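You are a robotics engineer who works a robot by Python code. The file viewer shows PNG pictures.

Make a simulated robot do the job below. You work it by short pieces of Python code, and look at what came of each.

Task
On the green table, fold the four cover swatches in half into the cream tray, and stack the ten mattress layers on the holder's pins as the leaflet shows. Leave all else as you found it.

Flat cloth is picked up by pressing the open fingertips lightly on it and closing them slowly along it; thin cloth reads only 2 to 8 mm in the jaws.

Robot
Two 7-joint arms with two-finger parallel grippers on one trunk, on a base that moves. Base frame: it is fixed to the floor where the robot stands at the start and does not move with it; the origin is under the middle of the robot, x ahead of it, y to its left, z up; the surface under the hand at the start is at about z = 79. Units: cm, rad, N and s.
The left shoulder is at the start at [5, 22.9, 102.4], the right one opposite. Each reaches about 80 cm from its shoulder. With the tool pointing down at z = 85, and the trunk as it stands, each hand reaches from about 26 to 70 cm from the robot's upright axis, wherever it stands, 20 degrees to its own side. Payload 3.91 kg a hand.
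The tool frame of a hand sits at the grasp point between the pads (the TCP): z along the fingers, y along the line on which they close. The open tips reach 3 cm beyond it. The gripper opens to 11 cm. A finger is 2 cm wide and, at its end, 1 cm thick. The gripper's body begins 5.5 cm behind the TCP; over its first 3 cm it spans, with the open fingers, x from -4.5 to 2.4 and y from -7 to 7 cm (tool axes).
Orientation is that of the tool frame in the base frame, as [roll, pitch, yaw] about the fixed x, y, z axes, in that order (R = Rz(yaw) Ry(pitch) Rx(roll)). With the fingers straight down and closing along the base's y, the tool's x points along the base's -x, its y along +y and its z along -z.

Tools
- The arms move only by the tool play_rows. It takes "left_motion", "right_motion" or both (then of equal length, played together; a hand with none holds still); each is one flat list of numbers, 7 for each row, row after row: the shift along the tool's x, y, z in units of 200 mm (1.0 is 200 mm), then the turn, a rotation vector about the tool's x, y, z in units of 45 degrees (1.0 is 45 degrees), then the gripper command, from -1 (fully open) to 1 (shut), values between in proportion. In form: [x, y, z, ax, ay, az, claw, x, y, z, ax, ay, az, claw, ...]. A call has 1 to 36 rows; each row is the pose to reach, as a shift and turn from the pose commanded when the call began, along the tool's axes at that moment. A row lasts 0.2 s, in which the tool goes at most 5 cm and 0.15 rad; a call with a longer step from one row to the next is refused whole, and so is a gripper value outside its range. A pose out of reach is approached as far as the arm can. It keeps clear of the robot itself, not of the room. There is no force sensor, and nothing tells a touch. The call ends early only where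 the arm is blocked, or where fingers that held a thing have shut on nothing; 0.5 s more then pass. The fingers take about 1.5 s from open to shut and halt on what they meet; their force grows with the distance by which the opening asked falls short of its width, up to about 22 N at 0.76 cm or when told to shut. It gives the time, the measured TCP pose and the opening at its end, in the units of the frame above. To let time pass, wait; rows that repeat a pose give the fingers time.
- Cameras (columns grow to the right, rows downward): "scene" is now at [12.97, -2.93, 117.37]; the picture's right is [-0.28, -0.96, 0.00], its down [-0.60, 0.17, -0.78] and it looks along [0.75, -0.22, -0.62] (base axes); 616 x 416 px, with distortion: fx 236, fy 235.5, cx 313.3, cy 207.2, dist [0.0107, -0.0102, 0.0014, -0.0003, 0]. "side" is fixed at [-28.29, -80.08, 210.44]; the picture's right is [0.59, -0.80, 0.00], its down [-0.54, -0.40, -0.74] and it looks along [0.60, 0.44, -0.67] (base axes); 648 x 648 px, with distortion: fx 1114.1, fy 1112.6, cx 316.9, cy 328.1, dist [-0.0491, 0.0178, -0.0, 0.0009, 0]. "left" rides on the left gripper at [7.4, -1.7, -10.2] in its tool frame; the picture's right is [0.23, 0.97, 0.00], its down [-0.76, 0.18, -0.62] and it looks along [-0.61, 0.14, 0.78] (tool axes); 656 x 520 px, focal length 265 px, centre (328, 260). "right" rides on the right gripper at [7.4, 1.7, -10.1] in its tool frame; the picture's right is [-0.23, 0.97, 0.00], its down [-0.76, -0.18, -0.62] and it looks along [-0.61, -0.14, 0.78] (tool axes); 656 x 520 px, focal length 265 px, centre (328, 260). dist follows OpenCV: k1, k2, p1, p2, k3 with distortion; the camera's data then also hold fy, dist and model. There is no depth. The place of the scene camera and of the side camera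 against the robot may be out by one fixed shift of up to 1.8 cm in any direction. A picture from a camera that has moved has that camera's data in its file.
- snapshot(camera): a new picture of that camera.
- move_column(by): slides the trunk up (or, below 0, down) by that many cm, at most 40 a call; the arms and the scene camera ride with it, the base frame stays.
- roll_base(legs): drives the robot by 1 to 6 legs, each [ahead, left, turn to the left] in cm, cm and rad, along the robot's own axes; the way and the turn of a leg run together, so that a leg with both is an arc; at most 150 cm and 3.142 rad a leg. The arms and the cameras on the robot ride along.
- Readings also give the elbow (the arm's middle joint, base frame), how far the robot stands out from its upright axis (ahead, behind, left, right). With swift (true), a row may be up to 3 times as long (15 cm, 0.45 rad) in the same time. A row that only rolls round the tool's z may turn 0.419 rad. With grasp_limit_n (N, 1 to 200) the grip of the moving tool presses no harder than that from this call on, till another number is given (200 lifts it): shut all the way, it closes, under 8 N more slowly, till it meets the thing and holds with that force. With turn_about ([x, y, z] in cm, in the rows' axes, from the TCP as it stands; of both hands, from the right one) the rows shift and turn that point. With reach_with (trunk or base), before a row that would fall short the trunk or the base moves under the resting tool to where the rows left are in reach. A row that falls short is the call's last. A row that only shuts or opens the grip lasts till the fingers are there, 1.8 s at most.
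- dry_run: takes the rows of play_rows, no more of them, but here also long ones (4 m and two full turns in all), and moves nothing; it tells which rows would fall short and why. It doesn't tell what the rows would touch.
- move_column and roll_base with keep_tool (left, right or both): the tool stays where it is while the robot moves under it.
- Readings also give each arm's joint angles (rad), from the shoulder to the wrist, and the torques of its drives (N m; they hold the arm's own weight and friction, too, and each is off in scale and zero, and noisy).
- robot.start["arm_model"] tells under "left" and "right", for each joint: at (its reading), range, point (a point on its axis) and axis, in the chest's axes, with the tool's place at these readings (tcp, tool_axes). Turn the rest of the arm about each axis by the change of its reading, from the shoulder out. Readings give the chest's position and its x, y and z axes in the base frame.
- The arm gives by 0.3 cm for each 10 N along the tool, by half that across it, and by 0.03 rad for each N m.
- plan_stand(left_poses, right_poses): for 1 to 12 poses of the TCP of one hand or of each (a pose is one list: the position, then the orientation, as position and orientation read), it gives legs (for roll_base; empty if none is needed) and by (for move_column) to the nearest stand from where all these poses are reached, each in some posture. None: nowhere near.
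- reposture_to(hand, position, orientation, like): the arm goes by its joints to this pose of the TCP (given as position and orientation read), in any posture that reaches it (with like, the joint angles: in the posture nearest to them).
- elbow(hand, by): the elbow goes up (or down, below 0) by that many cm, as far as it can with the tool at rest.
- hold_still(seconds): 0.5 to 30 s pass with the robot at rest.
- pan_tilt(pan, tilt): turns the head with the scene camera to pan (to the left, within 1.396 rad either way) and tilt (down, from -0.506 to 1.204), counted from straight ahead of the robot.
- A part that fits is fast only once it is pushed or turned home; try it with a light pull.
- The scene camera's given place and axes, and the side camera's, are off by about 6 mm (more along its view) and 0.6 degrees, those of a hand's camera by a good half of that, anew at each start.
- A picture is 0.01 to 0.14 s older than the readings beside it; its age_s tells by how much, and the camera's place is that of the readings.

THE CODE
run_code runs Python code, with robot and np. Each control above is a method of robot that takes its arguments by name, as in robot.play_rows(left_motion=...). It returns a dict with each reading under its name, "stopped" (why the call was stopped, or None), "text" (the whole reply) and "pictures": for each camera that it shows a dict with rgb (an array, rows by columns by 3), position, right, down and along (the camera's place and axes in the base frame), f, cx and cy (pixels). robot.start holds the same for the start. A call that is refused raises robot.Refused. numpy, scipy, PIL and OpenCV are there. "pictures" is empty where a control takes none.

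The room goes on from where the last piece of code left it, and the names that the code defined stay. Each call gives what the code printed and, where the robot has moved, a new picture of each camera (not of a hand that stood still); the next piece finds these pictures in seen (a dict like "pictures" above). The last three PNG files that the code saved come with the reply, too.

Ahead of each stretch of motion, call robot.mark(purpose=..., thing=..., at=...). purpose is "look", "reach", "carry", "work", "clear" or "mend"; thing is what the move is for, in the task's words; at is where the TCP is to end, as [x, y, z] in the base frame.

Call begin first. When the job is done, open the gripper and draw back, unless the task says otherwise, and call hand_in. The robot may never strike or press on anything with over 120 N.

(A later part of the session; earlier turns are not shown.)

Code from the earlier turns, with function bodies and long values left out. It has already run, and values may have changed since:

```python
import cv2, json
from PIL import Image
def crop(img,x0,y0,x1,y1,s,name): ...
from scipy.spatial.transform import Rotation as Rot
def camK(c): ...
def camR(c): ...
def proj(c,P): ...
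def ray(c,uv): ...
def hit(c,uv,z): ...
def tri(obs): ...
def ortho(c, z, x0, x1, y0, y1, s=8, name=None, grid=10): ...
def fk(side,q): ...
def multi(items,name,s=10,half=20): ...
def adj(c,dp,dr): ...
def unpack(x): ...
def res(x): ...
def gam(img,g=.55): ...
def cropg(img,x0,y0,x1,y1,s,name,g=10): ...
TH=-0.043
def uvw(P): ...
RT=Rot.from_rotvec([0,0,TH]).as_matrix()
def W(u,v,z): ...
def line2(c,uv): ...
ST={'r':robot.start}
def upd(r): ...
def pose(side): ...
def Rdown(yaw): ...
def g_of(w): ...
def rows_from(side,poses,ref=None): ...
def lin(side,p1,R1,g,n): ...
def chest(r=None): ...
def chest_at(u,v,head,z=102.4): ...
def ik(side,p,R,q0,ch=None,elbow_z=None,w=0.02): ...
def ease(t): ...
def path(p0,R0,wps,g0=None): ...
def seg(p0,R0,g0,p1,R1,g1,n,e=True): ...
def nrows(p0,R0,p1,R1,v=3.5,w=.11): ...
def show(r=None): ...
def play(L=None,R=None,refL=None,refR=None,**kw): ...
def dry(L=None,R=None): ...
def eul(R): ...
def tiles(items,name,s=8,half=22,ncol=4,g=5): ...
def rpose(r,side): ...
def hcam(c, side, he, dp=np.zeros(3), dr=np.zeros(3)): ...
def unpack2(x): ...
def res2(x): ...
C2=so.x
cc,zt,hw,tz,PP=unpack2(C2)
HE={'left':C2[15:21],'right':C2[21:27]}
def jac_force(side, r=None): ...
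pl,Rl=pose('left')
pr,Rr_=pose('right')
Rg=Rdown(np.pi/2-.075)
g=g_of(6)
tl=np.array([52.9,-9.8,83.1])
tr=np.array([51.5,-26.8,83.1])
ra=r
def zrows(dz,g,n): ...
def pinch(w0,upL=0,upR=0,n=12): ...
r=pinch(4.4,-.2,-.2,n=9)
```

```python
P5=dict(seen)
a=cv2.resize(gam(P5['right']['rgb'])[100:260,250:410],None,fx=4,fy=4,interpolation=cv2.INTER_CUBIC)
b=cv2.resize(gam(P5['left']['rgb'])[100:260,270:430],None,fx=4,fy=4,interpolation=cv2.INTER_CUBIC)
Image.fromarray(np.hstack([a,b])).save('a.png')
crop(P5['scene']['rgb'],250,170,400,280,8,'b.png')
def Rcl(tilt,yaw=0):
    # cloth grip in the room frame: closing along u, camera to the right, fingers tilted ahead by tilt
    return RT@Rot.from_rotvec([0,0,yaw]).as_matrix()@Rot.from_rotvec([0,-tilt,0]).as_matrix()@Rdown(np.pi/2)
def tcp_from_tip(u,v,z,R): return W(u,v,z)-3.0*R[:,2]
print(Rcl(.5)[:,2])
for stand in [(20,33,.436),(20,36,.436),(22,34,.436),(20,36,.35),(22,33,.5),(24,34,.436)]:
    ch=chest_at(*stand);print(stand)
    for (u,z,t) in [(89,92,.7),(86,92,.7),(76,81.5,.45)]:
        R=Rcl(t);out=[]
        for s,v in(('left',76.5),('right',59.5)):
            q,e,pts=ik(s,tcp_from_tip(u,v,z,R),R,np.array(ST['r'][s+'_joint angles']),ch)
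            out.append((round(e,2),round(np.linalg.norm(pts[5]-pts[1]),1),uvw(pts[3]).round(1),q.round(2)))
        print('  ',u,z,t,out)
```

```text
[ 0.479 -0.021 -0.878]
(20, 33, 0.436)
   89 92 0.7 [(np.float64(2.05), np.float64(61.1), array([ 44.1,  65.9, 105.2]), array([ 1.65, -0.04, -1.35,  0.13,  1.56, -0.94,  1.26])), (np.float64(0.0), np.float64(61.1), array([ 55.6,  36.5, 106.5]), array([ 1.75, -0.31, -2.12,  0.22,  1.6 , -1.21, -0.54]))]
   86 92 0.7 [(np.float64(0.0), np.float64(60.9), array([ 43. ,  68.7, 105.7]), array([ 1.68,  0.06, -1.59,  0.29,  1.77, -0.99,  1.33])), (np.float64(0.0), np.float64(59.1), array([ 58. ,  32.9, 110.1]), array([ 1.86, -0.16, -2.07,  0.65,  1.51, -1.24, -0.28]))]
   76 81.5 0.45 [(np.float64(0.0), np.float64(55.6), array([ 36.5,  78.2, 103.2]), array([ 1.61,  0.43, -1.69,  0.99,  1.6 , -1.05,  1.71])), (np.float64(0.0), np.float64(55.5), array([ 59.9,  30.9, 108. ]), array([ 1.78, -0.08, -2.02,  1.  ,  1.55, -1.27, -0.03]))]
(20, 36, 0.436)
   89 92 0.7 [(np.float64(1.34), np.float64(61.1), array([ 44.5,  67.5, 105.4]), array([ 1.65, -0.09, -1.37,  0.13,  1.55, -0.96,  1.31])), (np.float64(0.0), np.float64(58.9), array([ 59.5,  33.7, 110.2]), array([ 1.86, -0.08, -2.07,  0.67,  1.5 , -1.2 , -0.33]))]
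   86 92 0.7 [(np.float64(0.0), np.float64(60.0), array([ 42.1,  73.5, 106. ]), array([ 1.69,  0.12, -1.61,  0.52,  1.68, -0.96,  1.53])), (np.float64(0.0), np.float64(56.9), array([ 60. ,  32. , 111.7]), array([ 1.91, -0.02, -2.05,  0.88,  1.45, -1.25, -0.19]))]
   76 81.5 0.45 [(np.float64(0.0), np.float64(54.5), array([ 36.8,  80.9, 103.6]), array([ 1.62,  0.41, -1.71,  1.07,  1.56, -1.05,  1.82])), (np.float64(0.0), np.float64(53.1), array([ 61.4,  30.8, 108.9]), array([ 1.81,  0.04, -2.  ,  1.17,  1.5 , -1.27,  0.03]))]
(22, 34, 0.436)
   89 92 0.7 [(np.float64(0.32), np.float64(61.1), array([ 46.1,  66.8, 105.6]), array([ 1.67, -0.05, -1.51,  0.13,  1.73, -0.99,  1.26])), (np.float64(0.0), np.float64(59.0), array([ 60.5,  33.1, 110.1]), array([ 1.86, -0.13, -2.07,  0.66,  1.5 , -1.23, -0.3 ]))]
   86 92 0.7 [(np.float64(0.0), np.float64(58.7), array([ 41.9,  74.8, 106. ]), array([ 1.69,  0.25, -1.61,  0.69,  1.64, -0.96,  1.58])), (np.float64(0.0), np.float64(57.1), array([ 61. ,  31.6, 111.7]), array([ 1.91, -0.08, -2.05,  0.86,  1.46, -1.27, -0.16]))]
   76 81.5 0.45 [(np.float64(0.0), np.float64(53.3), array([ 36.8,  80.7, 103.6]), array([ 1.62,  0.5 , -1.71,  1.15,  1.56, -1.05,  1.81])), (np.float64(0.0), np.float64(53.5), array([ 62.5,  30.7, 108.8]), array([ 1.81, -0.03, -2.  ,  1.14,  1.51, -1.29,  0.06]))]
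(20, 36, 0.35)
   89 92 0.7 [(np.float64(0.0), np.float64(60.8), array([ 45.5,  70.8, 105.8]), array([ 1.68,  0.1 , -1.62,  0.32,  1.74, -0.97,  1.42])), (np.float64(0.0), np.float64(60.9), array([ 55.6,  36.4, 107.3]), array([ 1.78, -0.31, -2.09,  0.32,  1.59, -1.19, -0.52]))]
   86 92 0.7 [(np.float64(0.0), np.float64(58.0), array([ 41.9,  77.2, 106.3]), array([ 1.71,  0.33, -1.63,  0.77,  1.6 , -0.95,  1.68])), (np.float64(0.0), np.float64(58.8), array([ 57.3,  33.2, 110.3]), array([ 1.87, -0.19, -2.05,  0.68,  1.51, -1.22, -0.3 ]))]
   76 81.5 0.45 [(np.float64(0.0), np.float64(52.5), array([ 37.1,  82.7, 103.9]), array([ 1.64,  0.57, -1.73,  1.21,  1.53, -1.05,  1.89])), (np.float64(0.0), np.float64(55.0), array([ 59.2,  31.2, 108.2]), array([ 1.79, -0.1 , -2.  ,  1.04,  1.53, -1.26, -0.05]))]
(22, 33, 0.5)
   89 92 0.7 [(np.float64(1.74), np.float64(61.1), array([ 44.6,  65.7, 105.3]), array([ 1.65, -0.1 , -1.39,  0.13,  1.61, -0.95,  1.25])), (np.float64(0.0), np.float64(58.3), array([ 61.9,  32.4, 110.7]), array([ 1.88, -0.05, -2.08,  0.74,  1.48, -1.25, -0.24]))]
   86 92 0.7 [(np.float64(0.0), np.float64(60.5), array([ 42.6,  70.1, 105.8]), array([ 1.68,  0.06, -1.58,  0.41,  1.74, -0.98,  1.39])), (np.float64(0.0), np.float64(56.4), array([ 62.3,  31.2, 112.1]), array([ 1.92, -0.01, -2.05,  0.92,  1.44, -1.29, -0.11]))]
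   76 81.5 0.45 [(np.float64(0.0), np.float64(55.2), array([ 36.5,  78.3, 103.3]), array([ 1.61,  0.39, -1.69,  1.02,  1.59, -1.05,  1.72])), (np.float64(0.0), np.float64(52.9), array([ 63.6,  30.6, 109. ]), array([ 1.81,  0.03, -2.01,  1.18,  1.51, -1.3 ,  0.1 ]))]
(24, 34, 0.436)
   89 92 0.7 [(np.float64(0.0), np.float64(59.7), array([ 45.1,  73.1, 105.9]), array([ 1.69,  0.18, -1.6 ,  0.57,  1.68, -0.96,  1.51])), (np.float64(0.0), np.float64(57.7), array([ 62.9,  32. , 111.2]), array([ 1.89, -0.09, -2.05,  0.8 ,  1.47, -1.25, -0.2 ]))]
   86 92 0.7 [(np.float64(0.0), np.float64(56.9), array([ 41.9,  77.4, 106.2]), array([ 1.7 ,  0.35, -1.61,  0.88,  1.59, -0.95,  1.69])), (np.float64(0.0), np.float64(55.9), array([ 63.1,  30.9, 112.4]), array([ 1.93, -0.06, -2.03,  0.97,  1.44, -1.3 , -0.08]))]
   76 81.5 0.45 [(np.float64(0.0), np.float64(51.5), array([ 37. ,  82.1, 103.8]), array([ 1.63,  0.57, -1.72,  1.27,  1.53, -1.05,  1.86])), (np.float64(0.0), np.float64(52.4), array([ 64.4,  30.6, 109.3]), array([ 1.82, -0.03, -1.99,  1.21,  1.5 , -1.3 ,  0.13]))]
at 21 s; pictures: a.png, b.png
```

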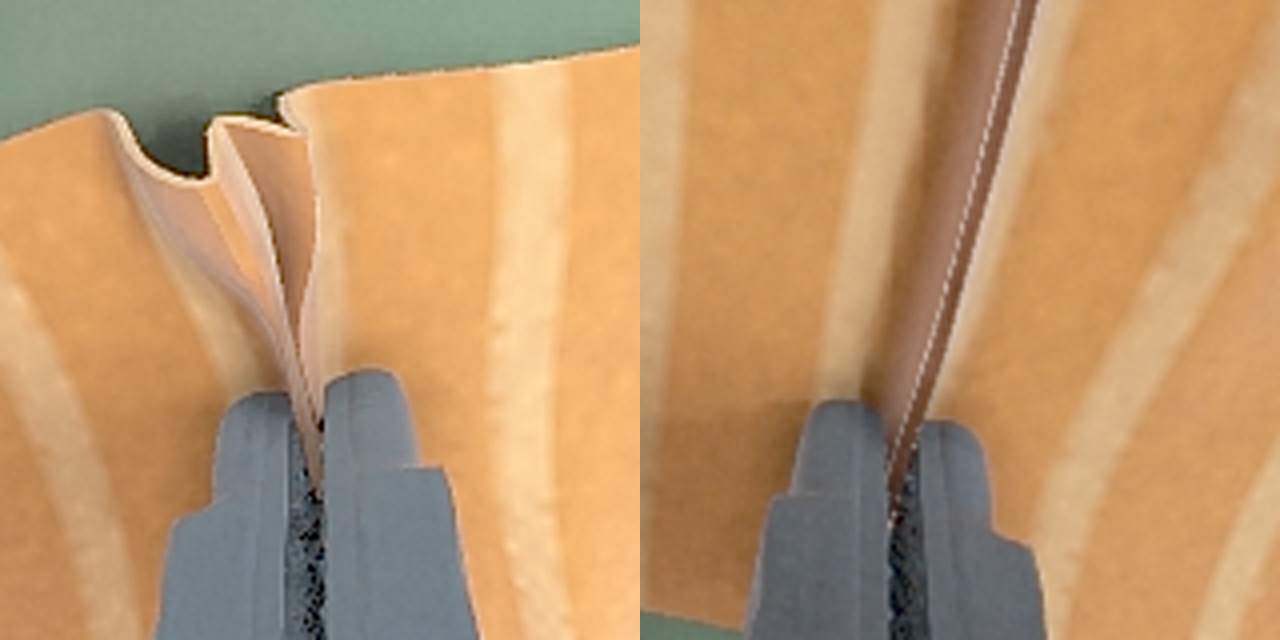

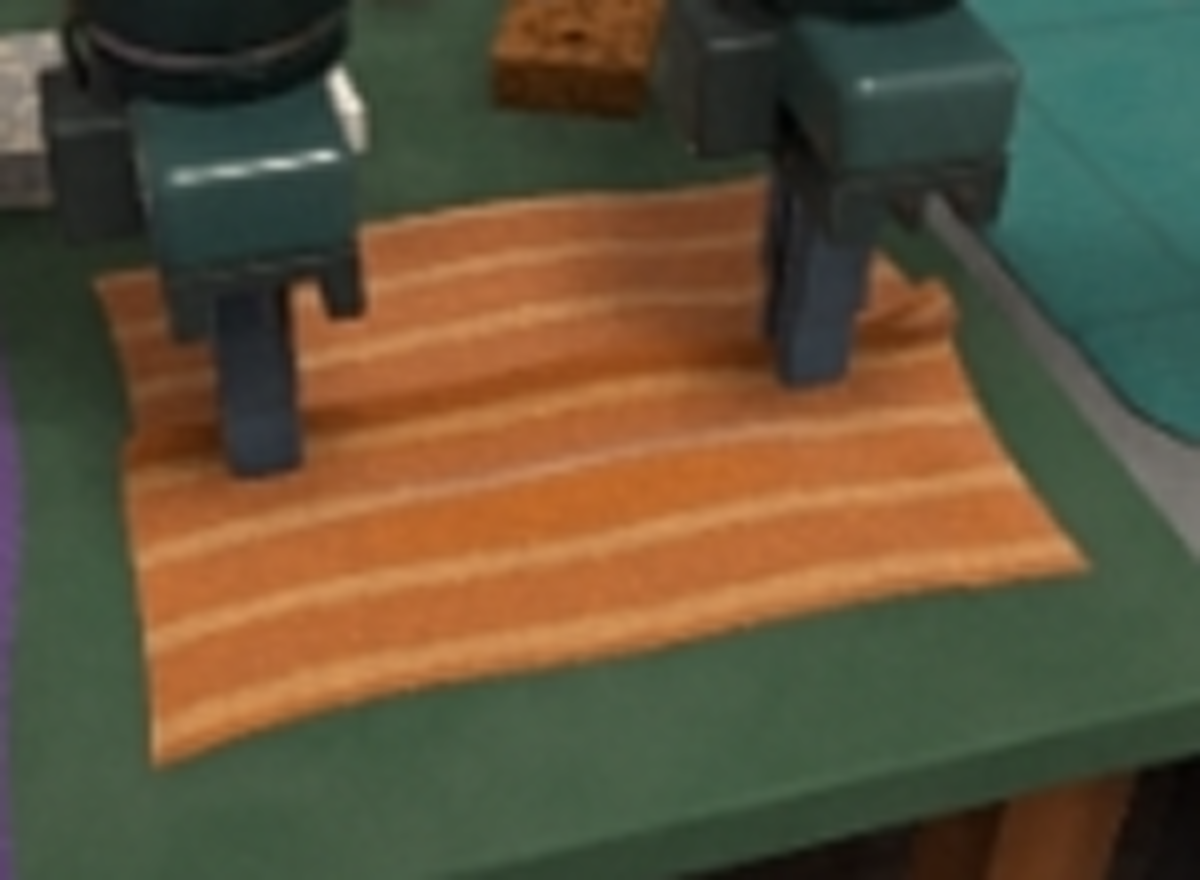

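```python
robot.mark(purpose='work',thing='orange cover swatch: lift by its middle line so it folds in half',at=[51.5,-26.8,98])
pl,Rl=pose('left');pr,Rr_=pose('right')
up=np.array([0,0,15.5])
r=play(seg(pl,Rl,1,pl+up,Rl,1,9),seg(pr,Rr_,1,pr+up+[0,0,.2],Rr_,1,9));show()
```

```text
left [53.22  -7.699 98.34 ] [ 3.133  0.    -1.646] w 0.29 elb [ 31.901  12.293 110.88 ]
   q [ 1.873 -0.332 -1.566  0.503  1.799 -1.778  2.354] tau [15.18  1.88  1.88 -1.7  -0.2  -0.23  0.25]
right [ 52.591 -24.492  98.28 ] [-3.142 -0.002 -1.648] w 0.29 elb [ 28.117 -41.43  113.5  ]
   q [ 2.079  0.75  -1.88   1.414  1.922 -1.676 -0.869] tau [13.5  -2.47  6.45 -2.47  0.01 -0.14  0.01]
t 23.6 chest [ -0.009  -0.02  102.35 ] head 0.043 out [59.0, 30.0, 30.0, 49.0] stopped None
at 24 s; pictures: scene, right, left, side
```

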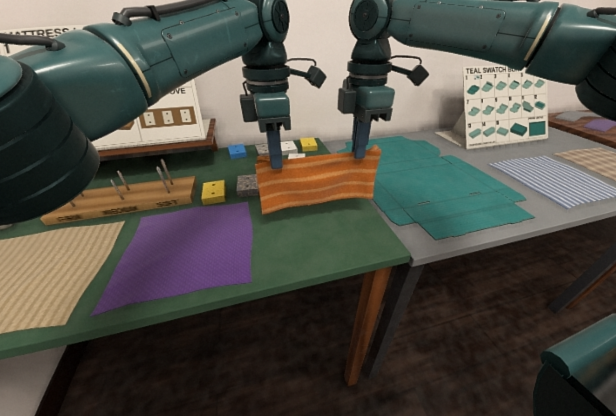

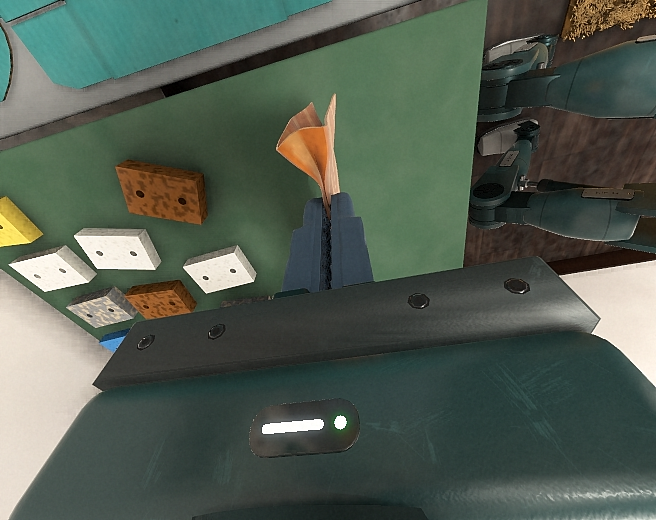

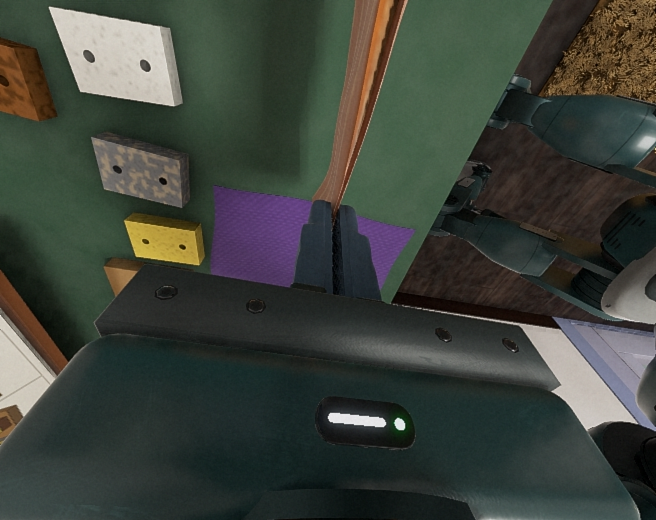

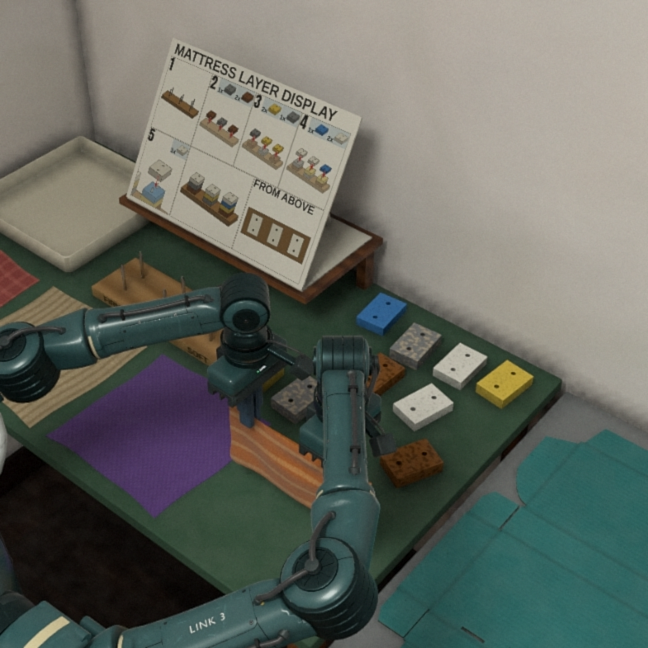

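```python
P6=dict(seen);R6=ST['r']
def planeview(c,o,ea,eb,a0,a1,b0,b1,s,grid=5):
    A=np.arange(a0,a1,1/s);B=np.arange(b1,b0,-1/s);AA,BB=np.meshgrid(A,B)
    P=np.array(o)+AA.reshape(-1,1)*np.array(ea)+BB.reshape(-1,1)*np.array(eb)
    uv=proj(c,P).astype(np.float32);q=(P-np.array(c['position']))@camR(c).T
    uv[(q[:,2]<=0)|((q[:,0]**2+q[:,1]**2)>4*q[:,2]**2)]=-10
    im=cv2.remap(c['rgb'],uv[:,0].reshape(AA.shape),uv[:,1].reshape(AA.shape),cv2.INTER_CUBIC);ov=im.copy()
    for a in np.arange(np.ceil(a0/grid)*grid,a1,grid): X=int((a-a0)*s);cv2.line(ov,(X,0),(X,im.shape[0]),(255,255,0),1)
    for b in np.arange(np.ceil(b0/grid)*grid,b1,grid): Y=int((b1-b)*s);cv2.line(ov,(0,Y),(im.shape[1],Y),(255,255,0),1)
    im=cv2.addWeighted(ov,.3,im,.7,0)
    for a in np.arange(np.ceil(a0/grid)*grid,a1,grid): cv2.putText(im,'%g'%a,(int((a-a0)*s)+2,12),0,.4,(255,255,255),1)
    for b in np.arange(np.ceil(b0/grid)*grid,b1,grid): cv2.putText(im,'%g'%b,(2,int((b1-b)*s)-2),0,.4,(255,255,255),1)
    return im
def scam(c,r=None):
    return adj(c,C2[0:3]+C2[3:6]@camR(c),C2[6:9])
def sdcam(c): return adj(c,C2[9:12],C2[12:15])
cl=hcam(P6['left'],'left',HE['left']);cl['rgb']=gam(cl['rgb'])
Image.fromarray(np.hstack([planeview(cl,[0,y,0],[1,0,0],[0,0,1],-15,40,20,115,8) for y in (0,8,-8)])).save('a.png')
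pl,_=pose('left');pr,_=pose('right');m=(pl+pr)/2;e=(pr-pl);e[2]=0;e/=np.linalg.norm(e)
Image.fromarray(np.hstack([planeview(c,[m[0],m[1],0],e,[0,0,1],-17,17,80,102,20) for c in (scam(P6['scene']),sdcam(P6['side']))])).save('b.png')
crop(gam(P6['left']['rgb']),480,60,656,520,2.5,'c.png')
```

```text
at 24 s; pictures: a.png, b.png, c.png
```

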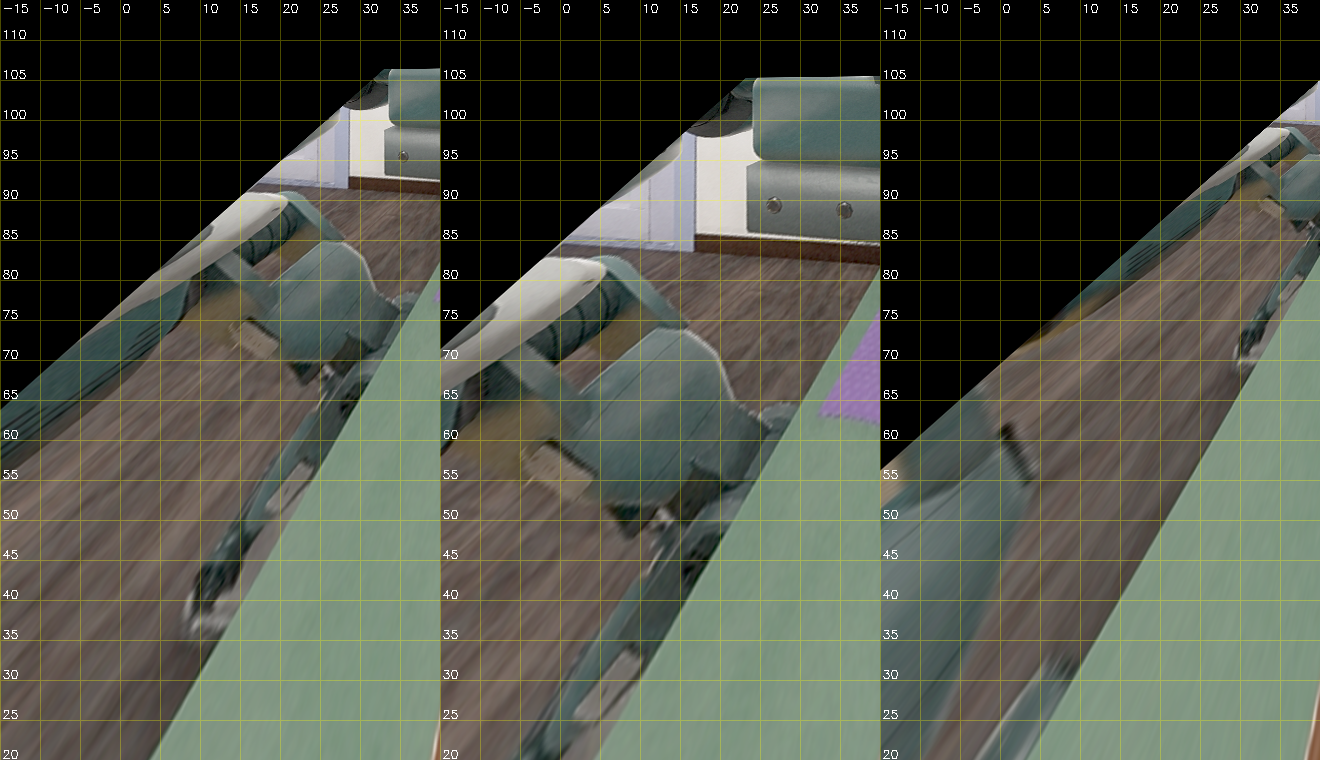

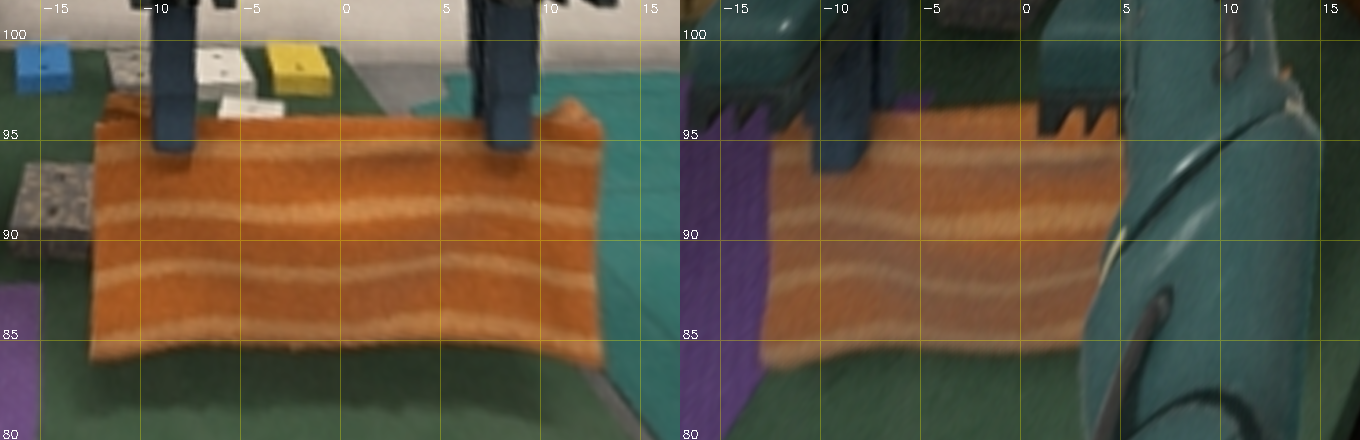

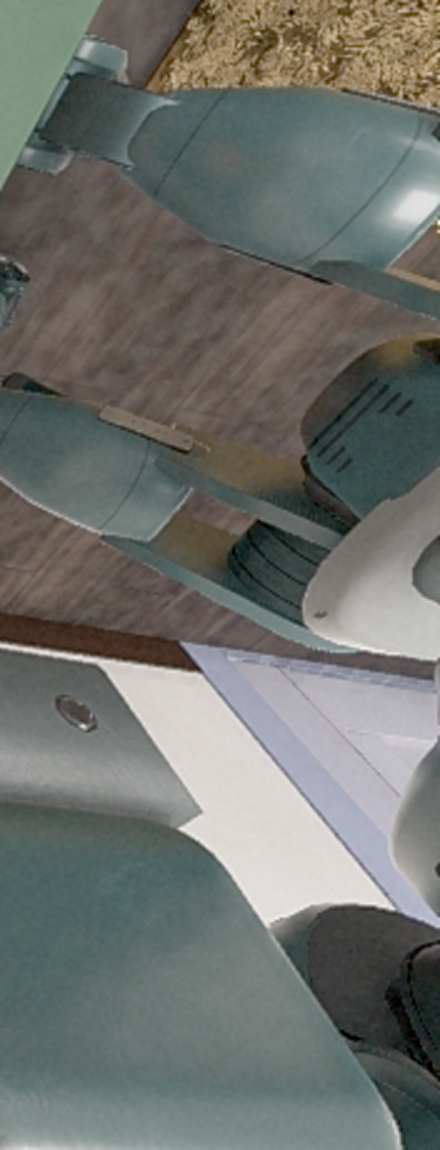

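```python
def bar(u,v,z,tilt,yaw=0,sep=17.0):
    R=Rcl(tilt,yaw); c=tcp_from_tip(u,v,z,R); e=-R[:,0]
    return (c+e*sep/2,R),(c-e*sep/2,R)
def simulate(ch,keys,q=None,sep=17.0,verbose=True):
    q=q or {s:np.array(ST['r'][s+'_joint angles']) for s in('left','right')}
    q=dict(q)
    for k in keys:
        b=bar(*k,sep=sep);o=[]
        for s,(p,R) in zip(('left','right'),b):
            q[s],e,pts=ik(s,p,R,q[s],ch);o.append('%s e%.1f d%.1f elb%s'%(s[0],e,np.linalg.norm(pts[5]-pts[1]),uvw(pts[3]).round(0)))
        if verbose: print(k,o,q['left'].round(2),q['right'].round(2))
    return q
for S in [(23.5,33,.436),(24.5,32,.436),(24.5,33,.47)]:
    print(S)
    simulate(chest_at(*S),[(78,68.4,101,.45),(85,68.4,99,.72),(89.5,68.4,95,.85),(89.5,68.4,91.5,.8),(84,68.4,86.5,.55),(78.5,68.4,81.6,.3),(76,68.4,90,.3)])
```

```text
(23.5, 33, 0.436)
(78, 68.4, 101, 0.45) ['l e0.0 d57.3 elb[ 40.  76. 111.]', 'r e0.0 d57.9 elb[ 59.  32. 117.]'] [ 1.88  0.38 -1.52  0.84  1.65 -1.43  1.62] [ 2.08 -0.15 -1.9   0.78  1.78 -1.55 -0.28]
(85, 68.4, 99, 0.72) ['l e0.0 d57.7 elb[ 41.  76. 108.]', 'r e0.0 d57.6 elb[ 60.  32. 115.]'] [ 1.77  0.34 -1.49  0.8   1.58 -1.09  1.61] [ 2.04 -0.15 -2.05  0.81  1.57 -1.35 -0.21]
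(89.5, 68.4, 95, 0.85) ['l e0.0 d59.0 elb[ 43.  74. 105.]', 'r e0.0 d58.0 elb[ 61.  33. 112.]'] [ 1.66  0.26 -1.48  0.67  1.56 -0.86  1.54] [ 1.94 -0.16 -2.15  0.77  1.44 -1.21 -0.14]
(89.5, 68.4, 91.5, 0.8) ['l e0.0 d59.4 elb[ 44.  73. 104.]', 'r e0.0 d58.2 elb[ 61.  33. 111.]'] [ 1.62  0.23 -1.48  0.61  1.57 -0.87  1.5 ] [ 1.88 -0.16 -2.15  0.75  1.45 -1.19 -0.14]
(84, 68.4, 86.5, 0.55) ['l e0.0 d58.2 elb[ 43.  75. 104.]', 'r e0.0 d57.4 elb[ 62.  32. 110.]'] [ 1.61  0.31 -1.56  0.76  1.57 -1.07  1.59] [ 1.84 -0.13 -2.07  0.83  1.58 -1.26 -0.16]
(78.5, 68.4, 81.6, 0.3) ['l e0.0 d57.6 elb[ 42.  76. 103.]', 'r e0.0 d57.0 elb[ 63.  32. 108.]'] [ 1.59  0.34 -1.61  0.81  1.6  -1.26  1.61] [ 1.77 -0.1  -1.99  0.87  1.71 -1.31 -0.18]
(76, 68.4, 90, 0.3) ['l e0.0 d56.0 elb[ 40.  78. 107.]', 'r e0.0 d56.2 elb[ 62.  31. 112.]'] [ 1.73  0.43 -1.59  0.96  1.63 -1.4   1.67] [ 1.92 -0.09 -1.92  0.94  1.78 -1.44 -0.16]
(24.5, 32, 0.436)
(78, 68.4, 101, 0.45) ['l e0.0 d56.9 elb[ 40.  76. 111.]', 'r e0.0 d58.2 elb[ 60.  31. 117.]'] [ 1.88  0.42 -1.51  0.88  1.65 -1.44  1.62] [ 2.08 -0.19 -1.9   0.75  1.78 -1.55 -0.27]
(85, 68.4, 99, 0.72) ['l e0.0 d57.2 elb[ 41.  76. 108.]', 'r e0.0 d57.9 elb[ 60.  32. 115.]'] [ 1.77  0.39 -1.49  0.85  1.58 -1.09  1.61] [ 2.04 -0.18 -2.05  0.79  1.58 -1.36 -0.2 ]
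(89.5, 68.4, 95, 0.85) ['l e0.0 d58.4 elb[ 43.  74. 105.]', 'r e0.0 d58.2 elb[ 61.  32. 112.]'] [ 1.66  0.31 -1.47  0.73  1.55 -0.87  1.55] [ 1.94 -0.2  -2.16  0.75  1.45 -1.22 -0.13]
(89.5, 68.4, 91.5, 0.8) ['l e0.0 d58.8 elb[ 44.  74. 104.]', 'r e0.0 d58.4 elb[ 62.  33. 110.]'] [ 1.62  0.28 -1.48  0.68  1.56 -0.87  1.52] [ 1.88 -0.2  -2.16  0.73  1.46 -1.2  -0.14]
(84, 68.4, 86.5, 0.55) ['l e0.0 d57.6 elb[ 43.  76. 104.]', 'r e0.0 d57.6 elb[ 63.  32. 110.]'] [ 1.61  0.36 -1.55  0.81  1.56 -1.07  1.6 ] [ 1.84 -0.16 -2.07  0.82  1.59 -1.27 -0.15]
(78.5, 68.4, 81.6, 0.3) ['l e0.0 d57.1 elb[ 42.  76. 103.]', 'r e0.0 d57.2 elb[ 63.  32. 108.]'] [ 1.59  0.38 -1.61  0.86  1.59 -1.26  1.62] [ 1.77 -0.14 -1.99  0.85  1.72 -1.32 -0.17]
(76, 68.4, 90, 0.3) ['l e0.0 d55.4 elb[ 40.  78. 107.]', 'r e0.0 d56.5 elb[ 63.  31. 112.]'] [ 1.73  0.47 -1.58  1.    1.63 -1.4   1.67] [ 1.92 -0.12 -1.92  0.92  1.79 -1.45 -0.15]
(24.5, 33, 0.47)
(78, 68.4, 101, 0.45) ['l e0.0 d57.2 elb[ 40.  76. 111.]', 'r e0.0 d56.7 elb[ 61.  31. 118.]'] [ 1.87  0.35 -1.51  0.85  1.66 -1.43  1.62] [ 2.11 -0.08 -1.9   0.9   1.77 -1.55 -0.2 ]
(85, 68.4, 99, 0.72) ['l e0.0 d57.6 elb[ 41.  76. 108.]', 'r e0.0 d56.3 elb[ 62.  31. 116.]'] [ 1.77  0.32 -1.49  0.81  1.58 -1.09  1.61] [ 2.07 -0.08 -2.04  0.93  1.55 -1.37 -0.14]
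(89.5, 68.4, 95, 0.85) ['l e0.0 d58.8 elb[ 43.  74. 105.]', 'r e0.0 d56.7 elb[ 63.  32. 113.]'] [ 1.66  0.24 -1.47  0.68  1.56 -0.86  1.54] [ 1.97 -0.09 -2.15  0.9   1.41 -1.24 -0.06]
(89.5, 68.4, 91.5, 0.8) ['l e0.0 d59.2 elb[ 44.  74. 104.]', 'r e0.0 d56.9 elb[ 63.  32. 112.]'] [ 1.62  0.21 -1.48  0.63  1.56 -0.87  1.51] [ 1.92 -0.09 -2.15  0.88  1.42 -1.21 -0.06]
(84, 68.4, 86.5, 0.55) ['l e0.0 d58.0 elb[ 43.  75. 104.]', 'r e0.0 d56.0 elb[ 64.  31. 111.]'] [ 1.61  0.28 -1.55  0.77  1.57 -1.07  1.59] [ 1.87 -0.06 -2.07  0.95  1.56 -1.27 -0.08]
(78.5, 68.4, 81.6, 0.3) ['l e0.0 d57.5 elb[ 42.  76. 103.]', 'r e0.0 d55.7 elb[ 65.  31. 108.]'] [ 1.59  0.31 -1.61  0.83  1.6  -1.26  1.61] [ 1.79 -0.04 -1.99  0.98  1.69 -1.31 -0.1 ]
(76, 68.4, 90, 0.3) ['l e0.0 d55.8 elb[ 40.  78. 107.]', 'r e0.0 d54.9 elb[ 64.  30. 113.]'] [ 1.73  0.4  -1.58  0.97  1.63 -1.4   1.67] [ 1.94 -0.03 -1.92  1.04  1.77 -1.44 -0.09]
at 24 s; pictures: none, as the robot has not moved
```

```python
from scipy.interpolate import PchipInterpolator, CubicSpline
def spline(keys,v=3.2,w=.10,nmin=3,n=None):
    # keys: list of (p,R,g); smooth path with eased ends
    P=np.array([k[0] for k in keys]);G=np.array([k[2] for k in keys],float);R0=keys[0][1]
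    RV=np.array([Rot.from_matrix(k[1]@R0.T).as_rotvec() for k in keys])
    d=np.maximum(np.maximum(np.linalg.norm(np.diff(P,axis=0),axis=1)/v,np.linalg.norm(np.diff(RV,axis=0),axis=1)/w),.3)
    T=np.r_[0,np.cumsum(d)];n=n or int(max(nmin,np.ceil(T[-1])))
    f=PchipInterpolator(T,np.c_[P,RV,G]);t=np.linspace(0,1,n+1)[1:];t=(0.45*ease(t)+0.55*t)*T[-1]
    return [(x[:3],Rot.from_rotvec(x[3:6]).as_matrix()@R0,float(np.clip(x[6],-1,1))) for x in f(t)]
def barstate():
    pl,Rl=pose('left');pr,Rr_=pose('right')
    return (pl+pr)/2,Rot.from_matrix([Rl,Rr_]).mean().as_matrix(),np.linalg.norm(pl-pr)
def barkey(u,v,z,tilt,g,yaw=0):
    R=Rcl(tilt,yaw);return (tcp_from_tip(u,v,z,R),R,g)
def barrows(keys,g0,sep=None,**kw):
    c,R,s0=barstate();sep=sep or s0
    pl,Rl=pose('left');pr,Rr_=pose('right')
    ol,orr=R.T@(pl-c),R.T@(pr-c);dl,dr=Rot.from_matrix(R.T@Rl).as_rotvec(),Rot.from_matrix(R.T@Rr_).as_rotvec()
    pa=spline([(c,R,g0)]+keys,**kw);Lp=[];Rp=[]
    for i,(p,Rk,g) in enumerate(pa):
        a=(i+1)/len(pa)
        Lp.append((p+Rk@((1-a)*ol+a*np.array([-sep/2,0,0])),Rk@Rot.from_rotvec(dl*(1-a)).as_matrix(),g))
        Rp.append((p+Rk@((1-a)*orr+a*np.array([sep/2,0,0])),Rk@Rot.from_rotvec(dr*(1-a)).as_matrix(),g))
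    return Lp,Rp
def as_now(key,S):
    # a pose meant for stand S, taken to the present stand
    c,Rc=chest();c=np.r_[c[:2],0];h=np.arctan2(Rc[1,0],Rc[0,0]);Rc=Rot.from_rotvec([0,0,h]).as_matrix()
    cs,Rs=chest_at(*S,z=0)
    return (c+Rc@Rs.T@(key[0]-cs),Rc@Rs.T@key[1],key[2])
def leg_to(S):
    c,Rc=chest();h=np.arctan2(Rc[1,0],Rc[0,0]);cs,Rs=chest_at(*S)
    th=S[2]+TH-h;d=cs[:2]-c[:2];d=np.array([[np.cos(h),np.sin(h)],[-np.sin(h),np.cos(h)]])@d
    if abs(th)>1e-4: d=np.linalg.solve(np.array([[np.sin(th),-(1-np.cos(th))],[1-np.cos(th),np.sin(th)]])/th,d)
    return [float(d[0]),float(d[1]),float(th)]
ST_TRAY=(24.2,32,.46)
k=as_now(barkey(78,68.4,101.5,.45,1),ST_TRAY)
robot.mark(purpose='carry',thing='orange cover swatch to the cream tray',at=[float(x) for x in W(78,59.9,84.5)])
Lp,Rp=barrows([k],1,v=2.6)
print(len(Lp),dry(Lp,Rp),barstate()[2])
r=play(Lp,Rp);show()
```

```text
12 every row is in reach 16.804422037071074
left [ 66.072  19.758 104.2  ] [-2.688  0.002 -2.023] w 0.29 elb [ 31.778  33.297 111.89 ]
   q [ 1.897  0.358 -1.546  0.813  1.689 -1.428  1.595] tau [17.48 -0.01  3.16 -1.4  -0.49  0.32  0.37]
right [ 59.296   4.383 104.21 ] [-2.695  0.003 -2.026] w 0.29 elb [ 32.267 -14.827 117.01 ]
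   q [ 2.096 -0.157 -1.909  0.766  1.791 -1.559 -0.269] tau [15.02  4.76  3.04 -2.92 -0.5  -0.3   0.08]
t 26.4 chest [ -0.009  -0.03  102.34 ] head 0.043 out [70.0, 30.0, 38.0, 30.0] stopped None
at 26 s; pictures: scene, right, left, side
```

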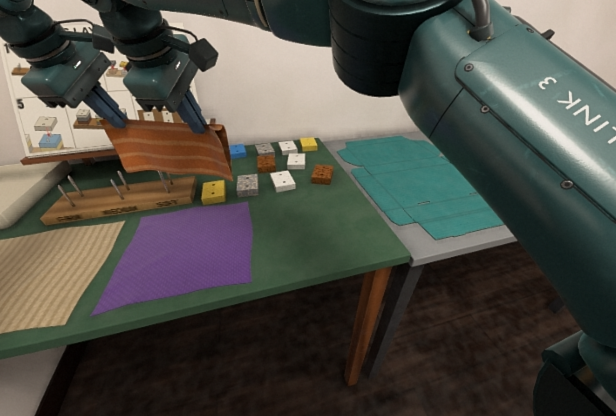

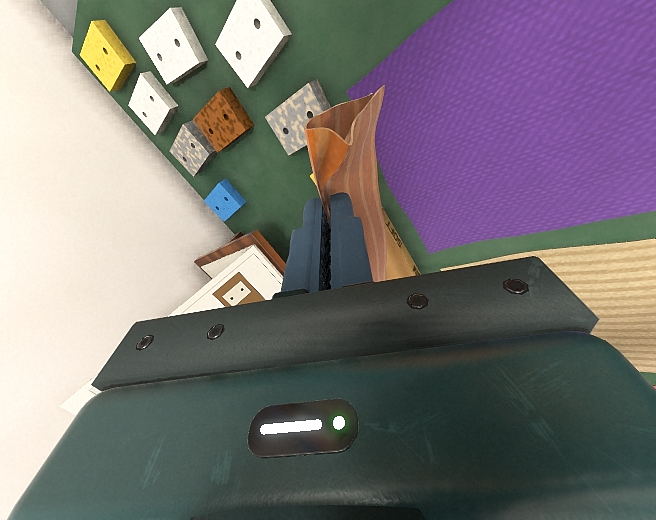

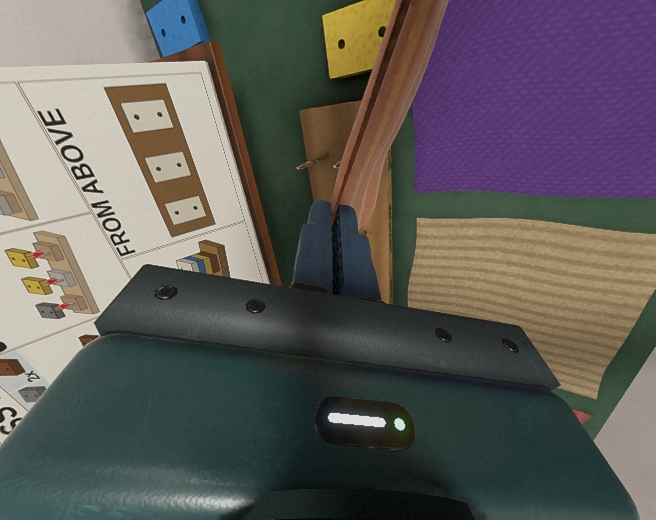

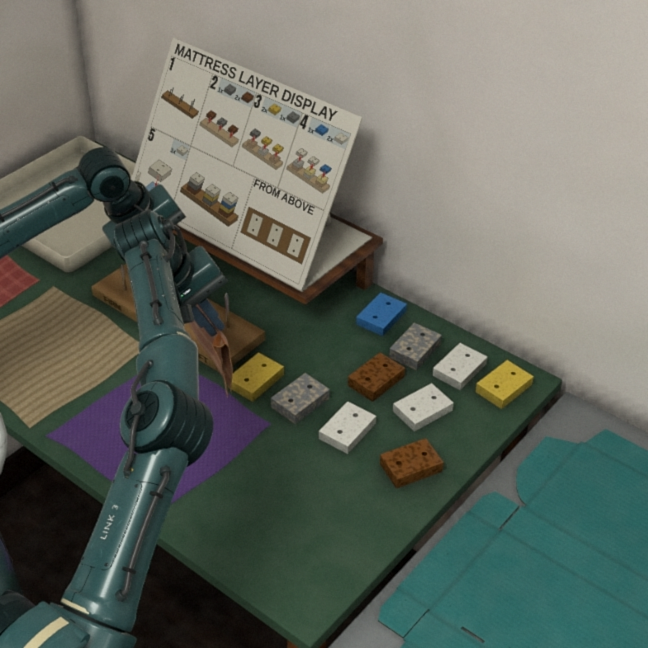

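```python
P7=dict(seen);R7=ST['r']
r=upd(robot.elbow(hand='left',by=6));show()
upd(robot.pan_tilt(pan=0.1,tilt=0.55))
leg=leg_to((20.5,26.5,.46));print(leg)
r=upd(robot.roll_base(legs=[leg]));show();print(r['text'])
```

```text
left [ 66.023  19.726 104.24 ] [-2.691 -0.002 -2.032] w 0.29 elb [ 29.776  31.209 117.68 ]
   q [ 2.145  0.278 -2.227  0.806  2.325 -1.199  1.473] tau [16.07  0.74  2.6  -4.29 -0.46  0.36  0.25]
right [ 59.259   4.331 104.25 ] [-2.695  0.002 -2.025] w 0.29 elb [ 32.281 -14.916 117.01 ]
   q [ 2.096 -0.154 -1.908  0.768  1.791 -1.559 -0.271] tau [14.36  5.51  3.12 -2.91 -0.5  -0.29  0.08]
t 28.6 chest [ -0.029  -0.021 102.31 ] head 0.043 out [70.0, 30.0, 37.0, 30.0] stopped None
[26.656426142323035, 20.73212929128749, 0.41700000000000004]
left [ 72.627  71.418 104.15 ] [-2.691 -0.002 -1.613] w 0.29 elb [ 34.84  67.06 117.69]
   q [ 2.142  0.278 -2.224  0.803  2.321 -1.201  1.471] tau [16.61  0.92  2.48 -4.33 -0.44  0.38  0.29]
right [ 72.631  54.583 104.23 ] [-2.689  0.009 -1.606] w 0.29 elb [ 56.036  25.733 117.09 ]
   q [ 2.101 -0.145 -1.908  0.791  1.787 -1.552 -0.255] tau [15.06  4.2   2.81 -3.5  -0.45 -0.63  0.02]
t 32.6 chest [ 20.349  26.509 102.3  ] head 0.4633870921105225 out [70.0, 30.0, 37.0, 30.0] stopped None
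t: 32.6
left_position: [75.63, 68.23, 104.15]
left_orientation: [-2.691, -0.002, -1.613]
left_gripper_width: 0.29
left_joint angles: [2.142, 0.278, -2.224, 0.803, 2.321, -1.201, 1.471]
left_joint torques: [16.61, 0.92, 2.48, -4.33, -0.44, 0.38, 0.29]
left_elbow: [37.69, 65.5, 117.69]
right_position: [74.91, 51.41, 104.23]
right_orientation: [-2.689, 0.009, -1.606]
right_gripper_width: 0.29
right_joint angles: [2.101, -0.145, -1.908, 0.791, 1.787, -1.552, -0.255]
right_joint torques: [15.06, 4.2, 2.81, -3.5, -0.45, -0.63, 0.02]
right_elbow: [57.09, 23.3, 117.09]
trunk travel left (down, up): [-24.3, 26.0]
robot x, y, heading: [21.4, 25.57, 0.416]
stands out: [70.0, 30.0, 37.0, 30.0]
chest position: [21.47, 25.61, 102.3]
chest axes: [[0.9129, 0.4081, -0.0002], [-0.4081, 0.9129, -0.0001], [0.0001, 0.0002, 1.0]]
head pan, tilt: [0.099, 0.548]
at 33 s; pictures: scene, right, left, side
```

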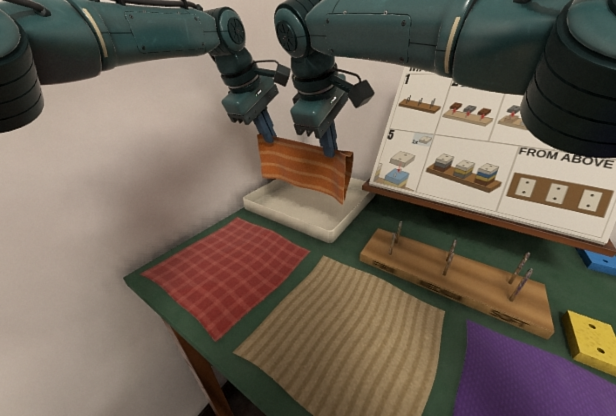

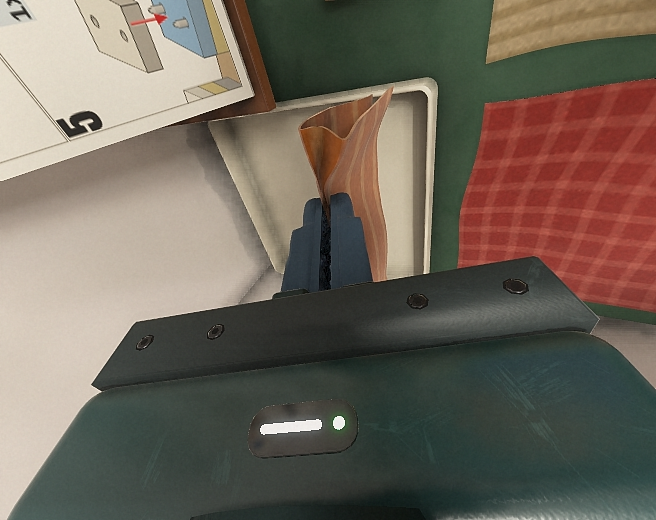

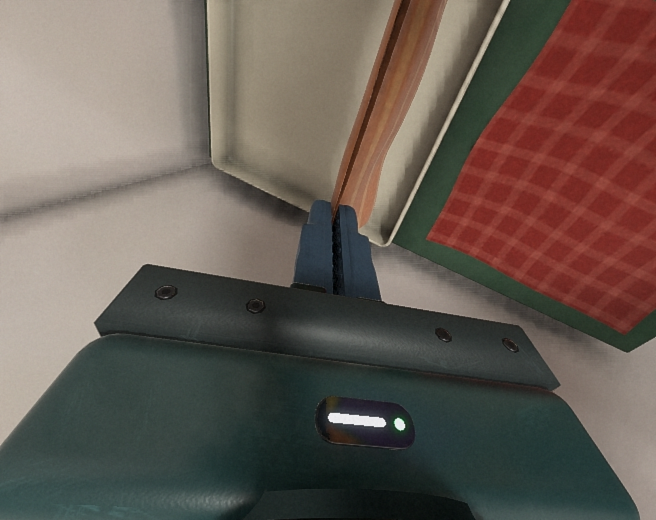

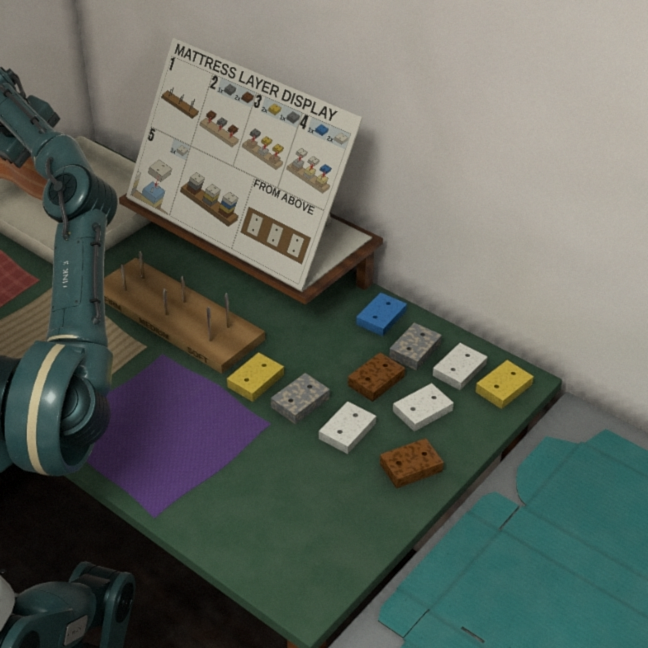

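```python
P8=dict(seen);R8=ST['r']
def room(c,z,u0,u1,v0,v1,s,grid=5):
    # up = +u, left = +v (labels on top are -v)
    return planeview(c,[0,0,z],-RT[:,1],RT[:,0],-v1,-v0,u0,u1,s,grid)
def scam(c,r=None):
    Rc=chest(r)[1]
    return adj(c,Rc@C2[0:3]+C2[3:6]@camR(c),C2[6:9])
cl=hcam(P8['left'],'left',HE['left']);cr=hcam(P8['right'],'right',HE['right']);cs=scam(P8['scene'])
Image.fromarray(np.hstack([room(c,83.4,65,110,48,92,11) for c in (cl,cr,cs)])).save('a.png')
Image.fromarray(np.hstack([room(c,79.8,35,80,48,92,11) for c in (cl,cr,cs)])).save('b.png')
# wall corner line: left camera and scene camera
p1,d1=line2(cl,(60,205));p1b,d1b=line2(cl,(190,168));p2,d2=line2(cc['sd'],(86,80))
for d in (d1,d1b):
    t=np.linalg.solve(np.c_[d,-d2],p2-p1);print('corner',uvw([*(p1+d*t[0]),0]))
```

```text
corner [107.231  85.474   0.   ]
corner [106.752  84.868   0.   ]
at 33 s; pictures: a.png, b.png
```

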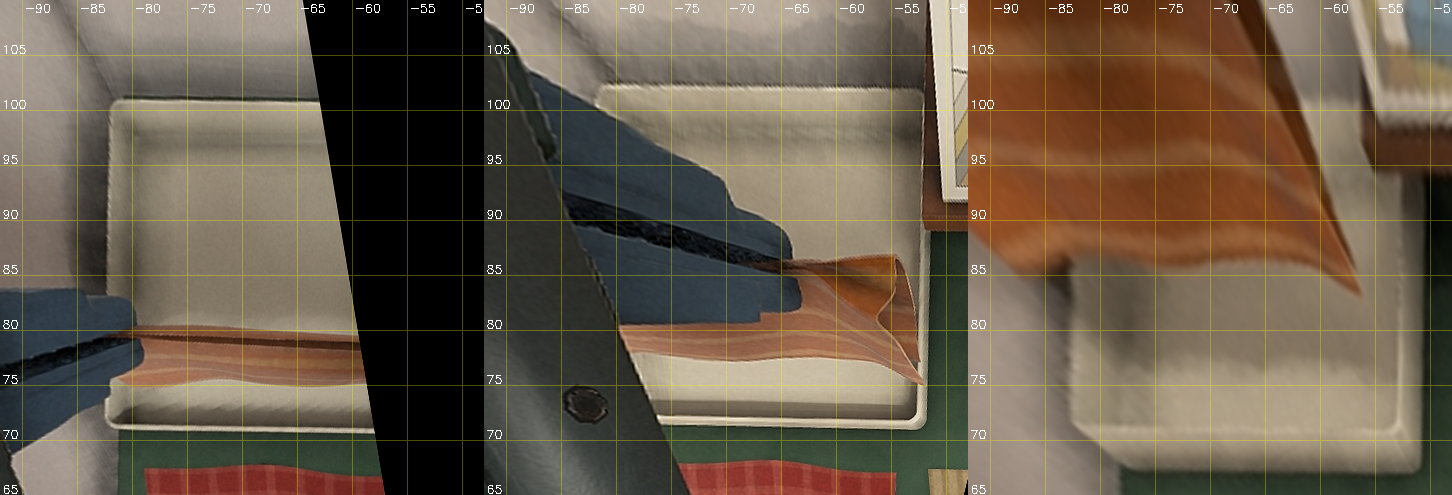

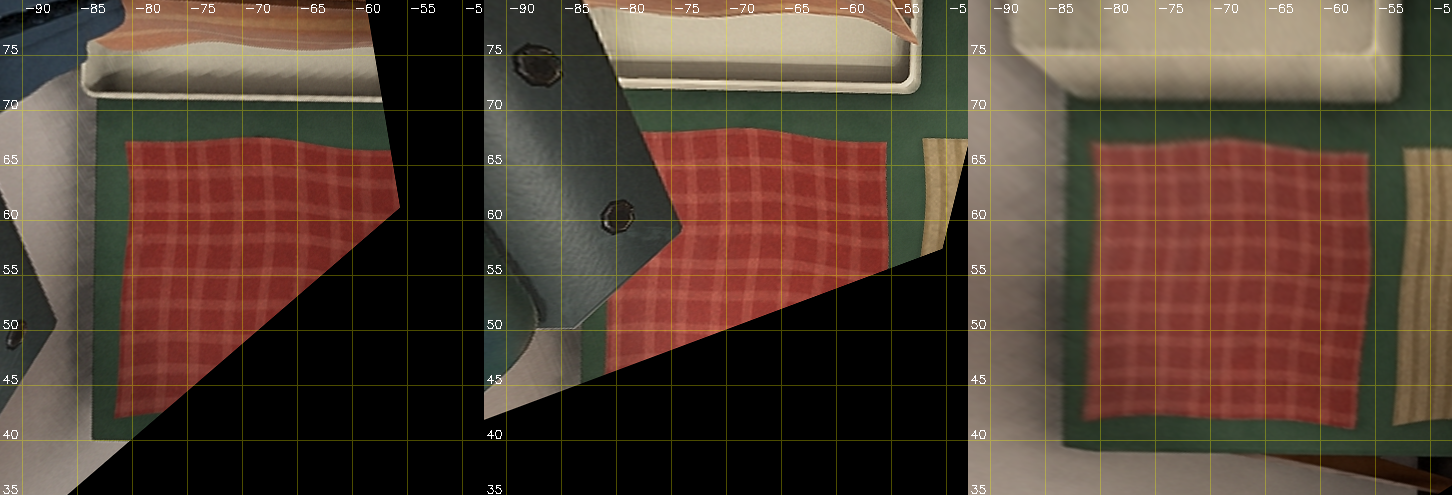

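```python
ST_TRAY=(24.2,31.3,.46)
leg=leg_to(ST_TRAY);print(leg)
r=upd(robot.roll_base(legs=[leg]));show()
VC=67.7
def laykeys(du=0,dz=0,g=1):
    return [barkey(85+du,VC,99,.70,g),barkey(89.6+du,VC,94.5+dz,.85,g),barkey(89.6+du,VC,91.3+dz,.8,g)],\
           [barkey(87.4+du,VC,89.6+dz,.7,g),barkey(83.3+du,VC,85.7+dz,.52,g),barkey(78.4+du,VC,81.8+dz,.32,g)]
A,B=laykeys()
simulate(chest(),[(85,VC,99,.7),(89.6,VC,94.5,.85),(89.6,VC,91.3,.8),(83.3,VC,85.7,.52),(78.4,VC,81.8,.32)],sep=16.8)
Lp,Rp=barrows(A+B,1,v=1.6,w=.07);print(len(Lp),dry(Lp,Rp))
```

```text
[5.58167484715167, 2.573785930702383, -0.0033870921105224605]
left [ 74.164  73.156 104.17 ] [-2.691  0.    -1.613] w 0.29 elb [ 36.38   68.938 117.69 ]
   q [ 2.143  0.278 -2.225  0.808  2.32  -1.199  1.477] tau [16.66 -0.25  2.62 -3.89 -0.18  0.36  0.33]
right [ 74.163  56.42  104.23 ] [-2.689  0.007 -1.608] w 0.29 elb [ 57.453  27.695 117.1  ]
   q [ 2.1   -0.148 -1.909  0.784  1.787 -1.553 -0.257] tau [14.95  4.15  2.89 -3.24 -0.47 -0.05 -0.04]
t 36.4 chest [ 21.821  28.364 102.32 ] head 0.4621787796681363 out [70.0, 30.0, 37.0, 30.0] stopped stopped in leg 1: the robot was blocked (the scanner: something stands in the base's way); the commanded pose is now the measured one
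(85, 67.7, 99, 0.7) ['l e0.4 d61.1 elb[ 44.  64. 109.]', 'r e0.3 d61.1 elb[ 54.  35. 109.]'] [ 1.81  0.03 -1.91  0.13  2.19 -1.1   1.17] [ 1.82 -0.4  -1.58  0.17  1.12 -1.41 -0.54]
(89.6, 67.7, 94.5, 0.85) ['l e1.2 d61.1 elb[ 44.  63. 105.]', 'r e0.4 d61.1 elb[ 55.  35. 106.]'] [ 1.69  0.01 -1.85  0.13  2.2  -0.83  1.11] [ 1.7  -0.4  -1.62  0.13  0.95 -1.21 -0.48]
(89.6, 67.7, 91.3, 0.8) ['l e1.6 d61.1 elb[ 45.  63. 104.]', 'r e0.6 d61.1 elb[ 55.  35. 104.]'] [ 1.65  0.01 -1.85  0.13  2.18 -0.82  1.12] [ 1.64 -0.39 -1.53  0.13  0.87 -1.2  -0.48]
(83.3, 67.7, 85.7, 0.52) ['l e0.4 d61.1 elb[ 44.  64. 104.]', 'r e0.0 d60.9 elb[ 57.  34. 103.]'] [ 1.63  0.02 -1.91  0.13  2.11 -1.09  1.17] [ 1.6  -0.34 -1.44  0.29  0.99 -1.39 -0.45]
(78.4, 67.7, 81.8, 0.32) ['l e0.0 d60.8 elb[ 43.  67. 104.]', 'r e0.0 d60.4 elb[ 58.  32. 102.]'] [ 1.64  0.12 -1.99  0.34  2.07 -1.2   1.29] [ 1.53 -0.27 -1.38  0.45  1.08 -1.5  -0.39]
21 left hand would fall short: row 7, 8, 9, 10, 11, 12, 13, 14, 15, 16, 17 (row 7: joint 4 at its end (1 is at the shoulder); short by 1.7 cm and 0.035 rad; another posture of the arm reaches the last pose; with reach_with the robot looks for a place from which the rows are in reach)
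right hand would fall short: row 7, 8, 9, 10, 11, 12, 13 (row 7: joint 2 at its end (1 is at the shoulder); short by 1.3 cm and 0.035 rad; another posture of the arm reaches the last pose; with reach_with the robot looks for a place from which the rows are in reach)
at 36 s; pictures: scene, right, left, side
```

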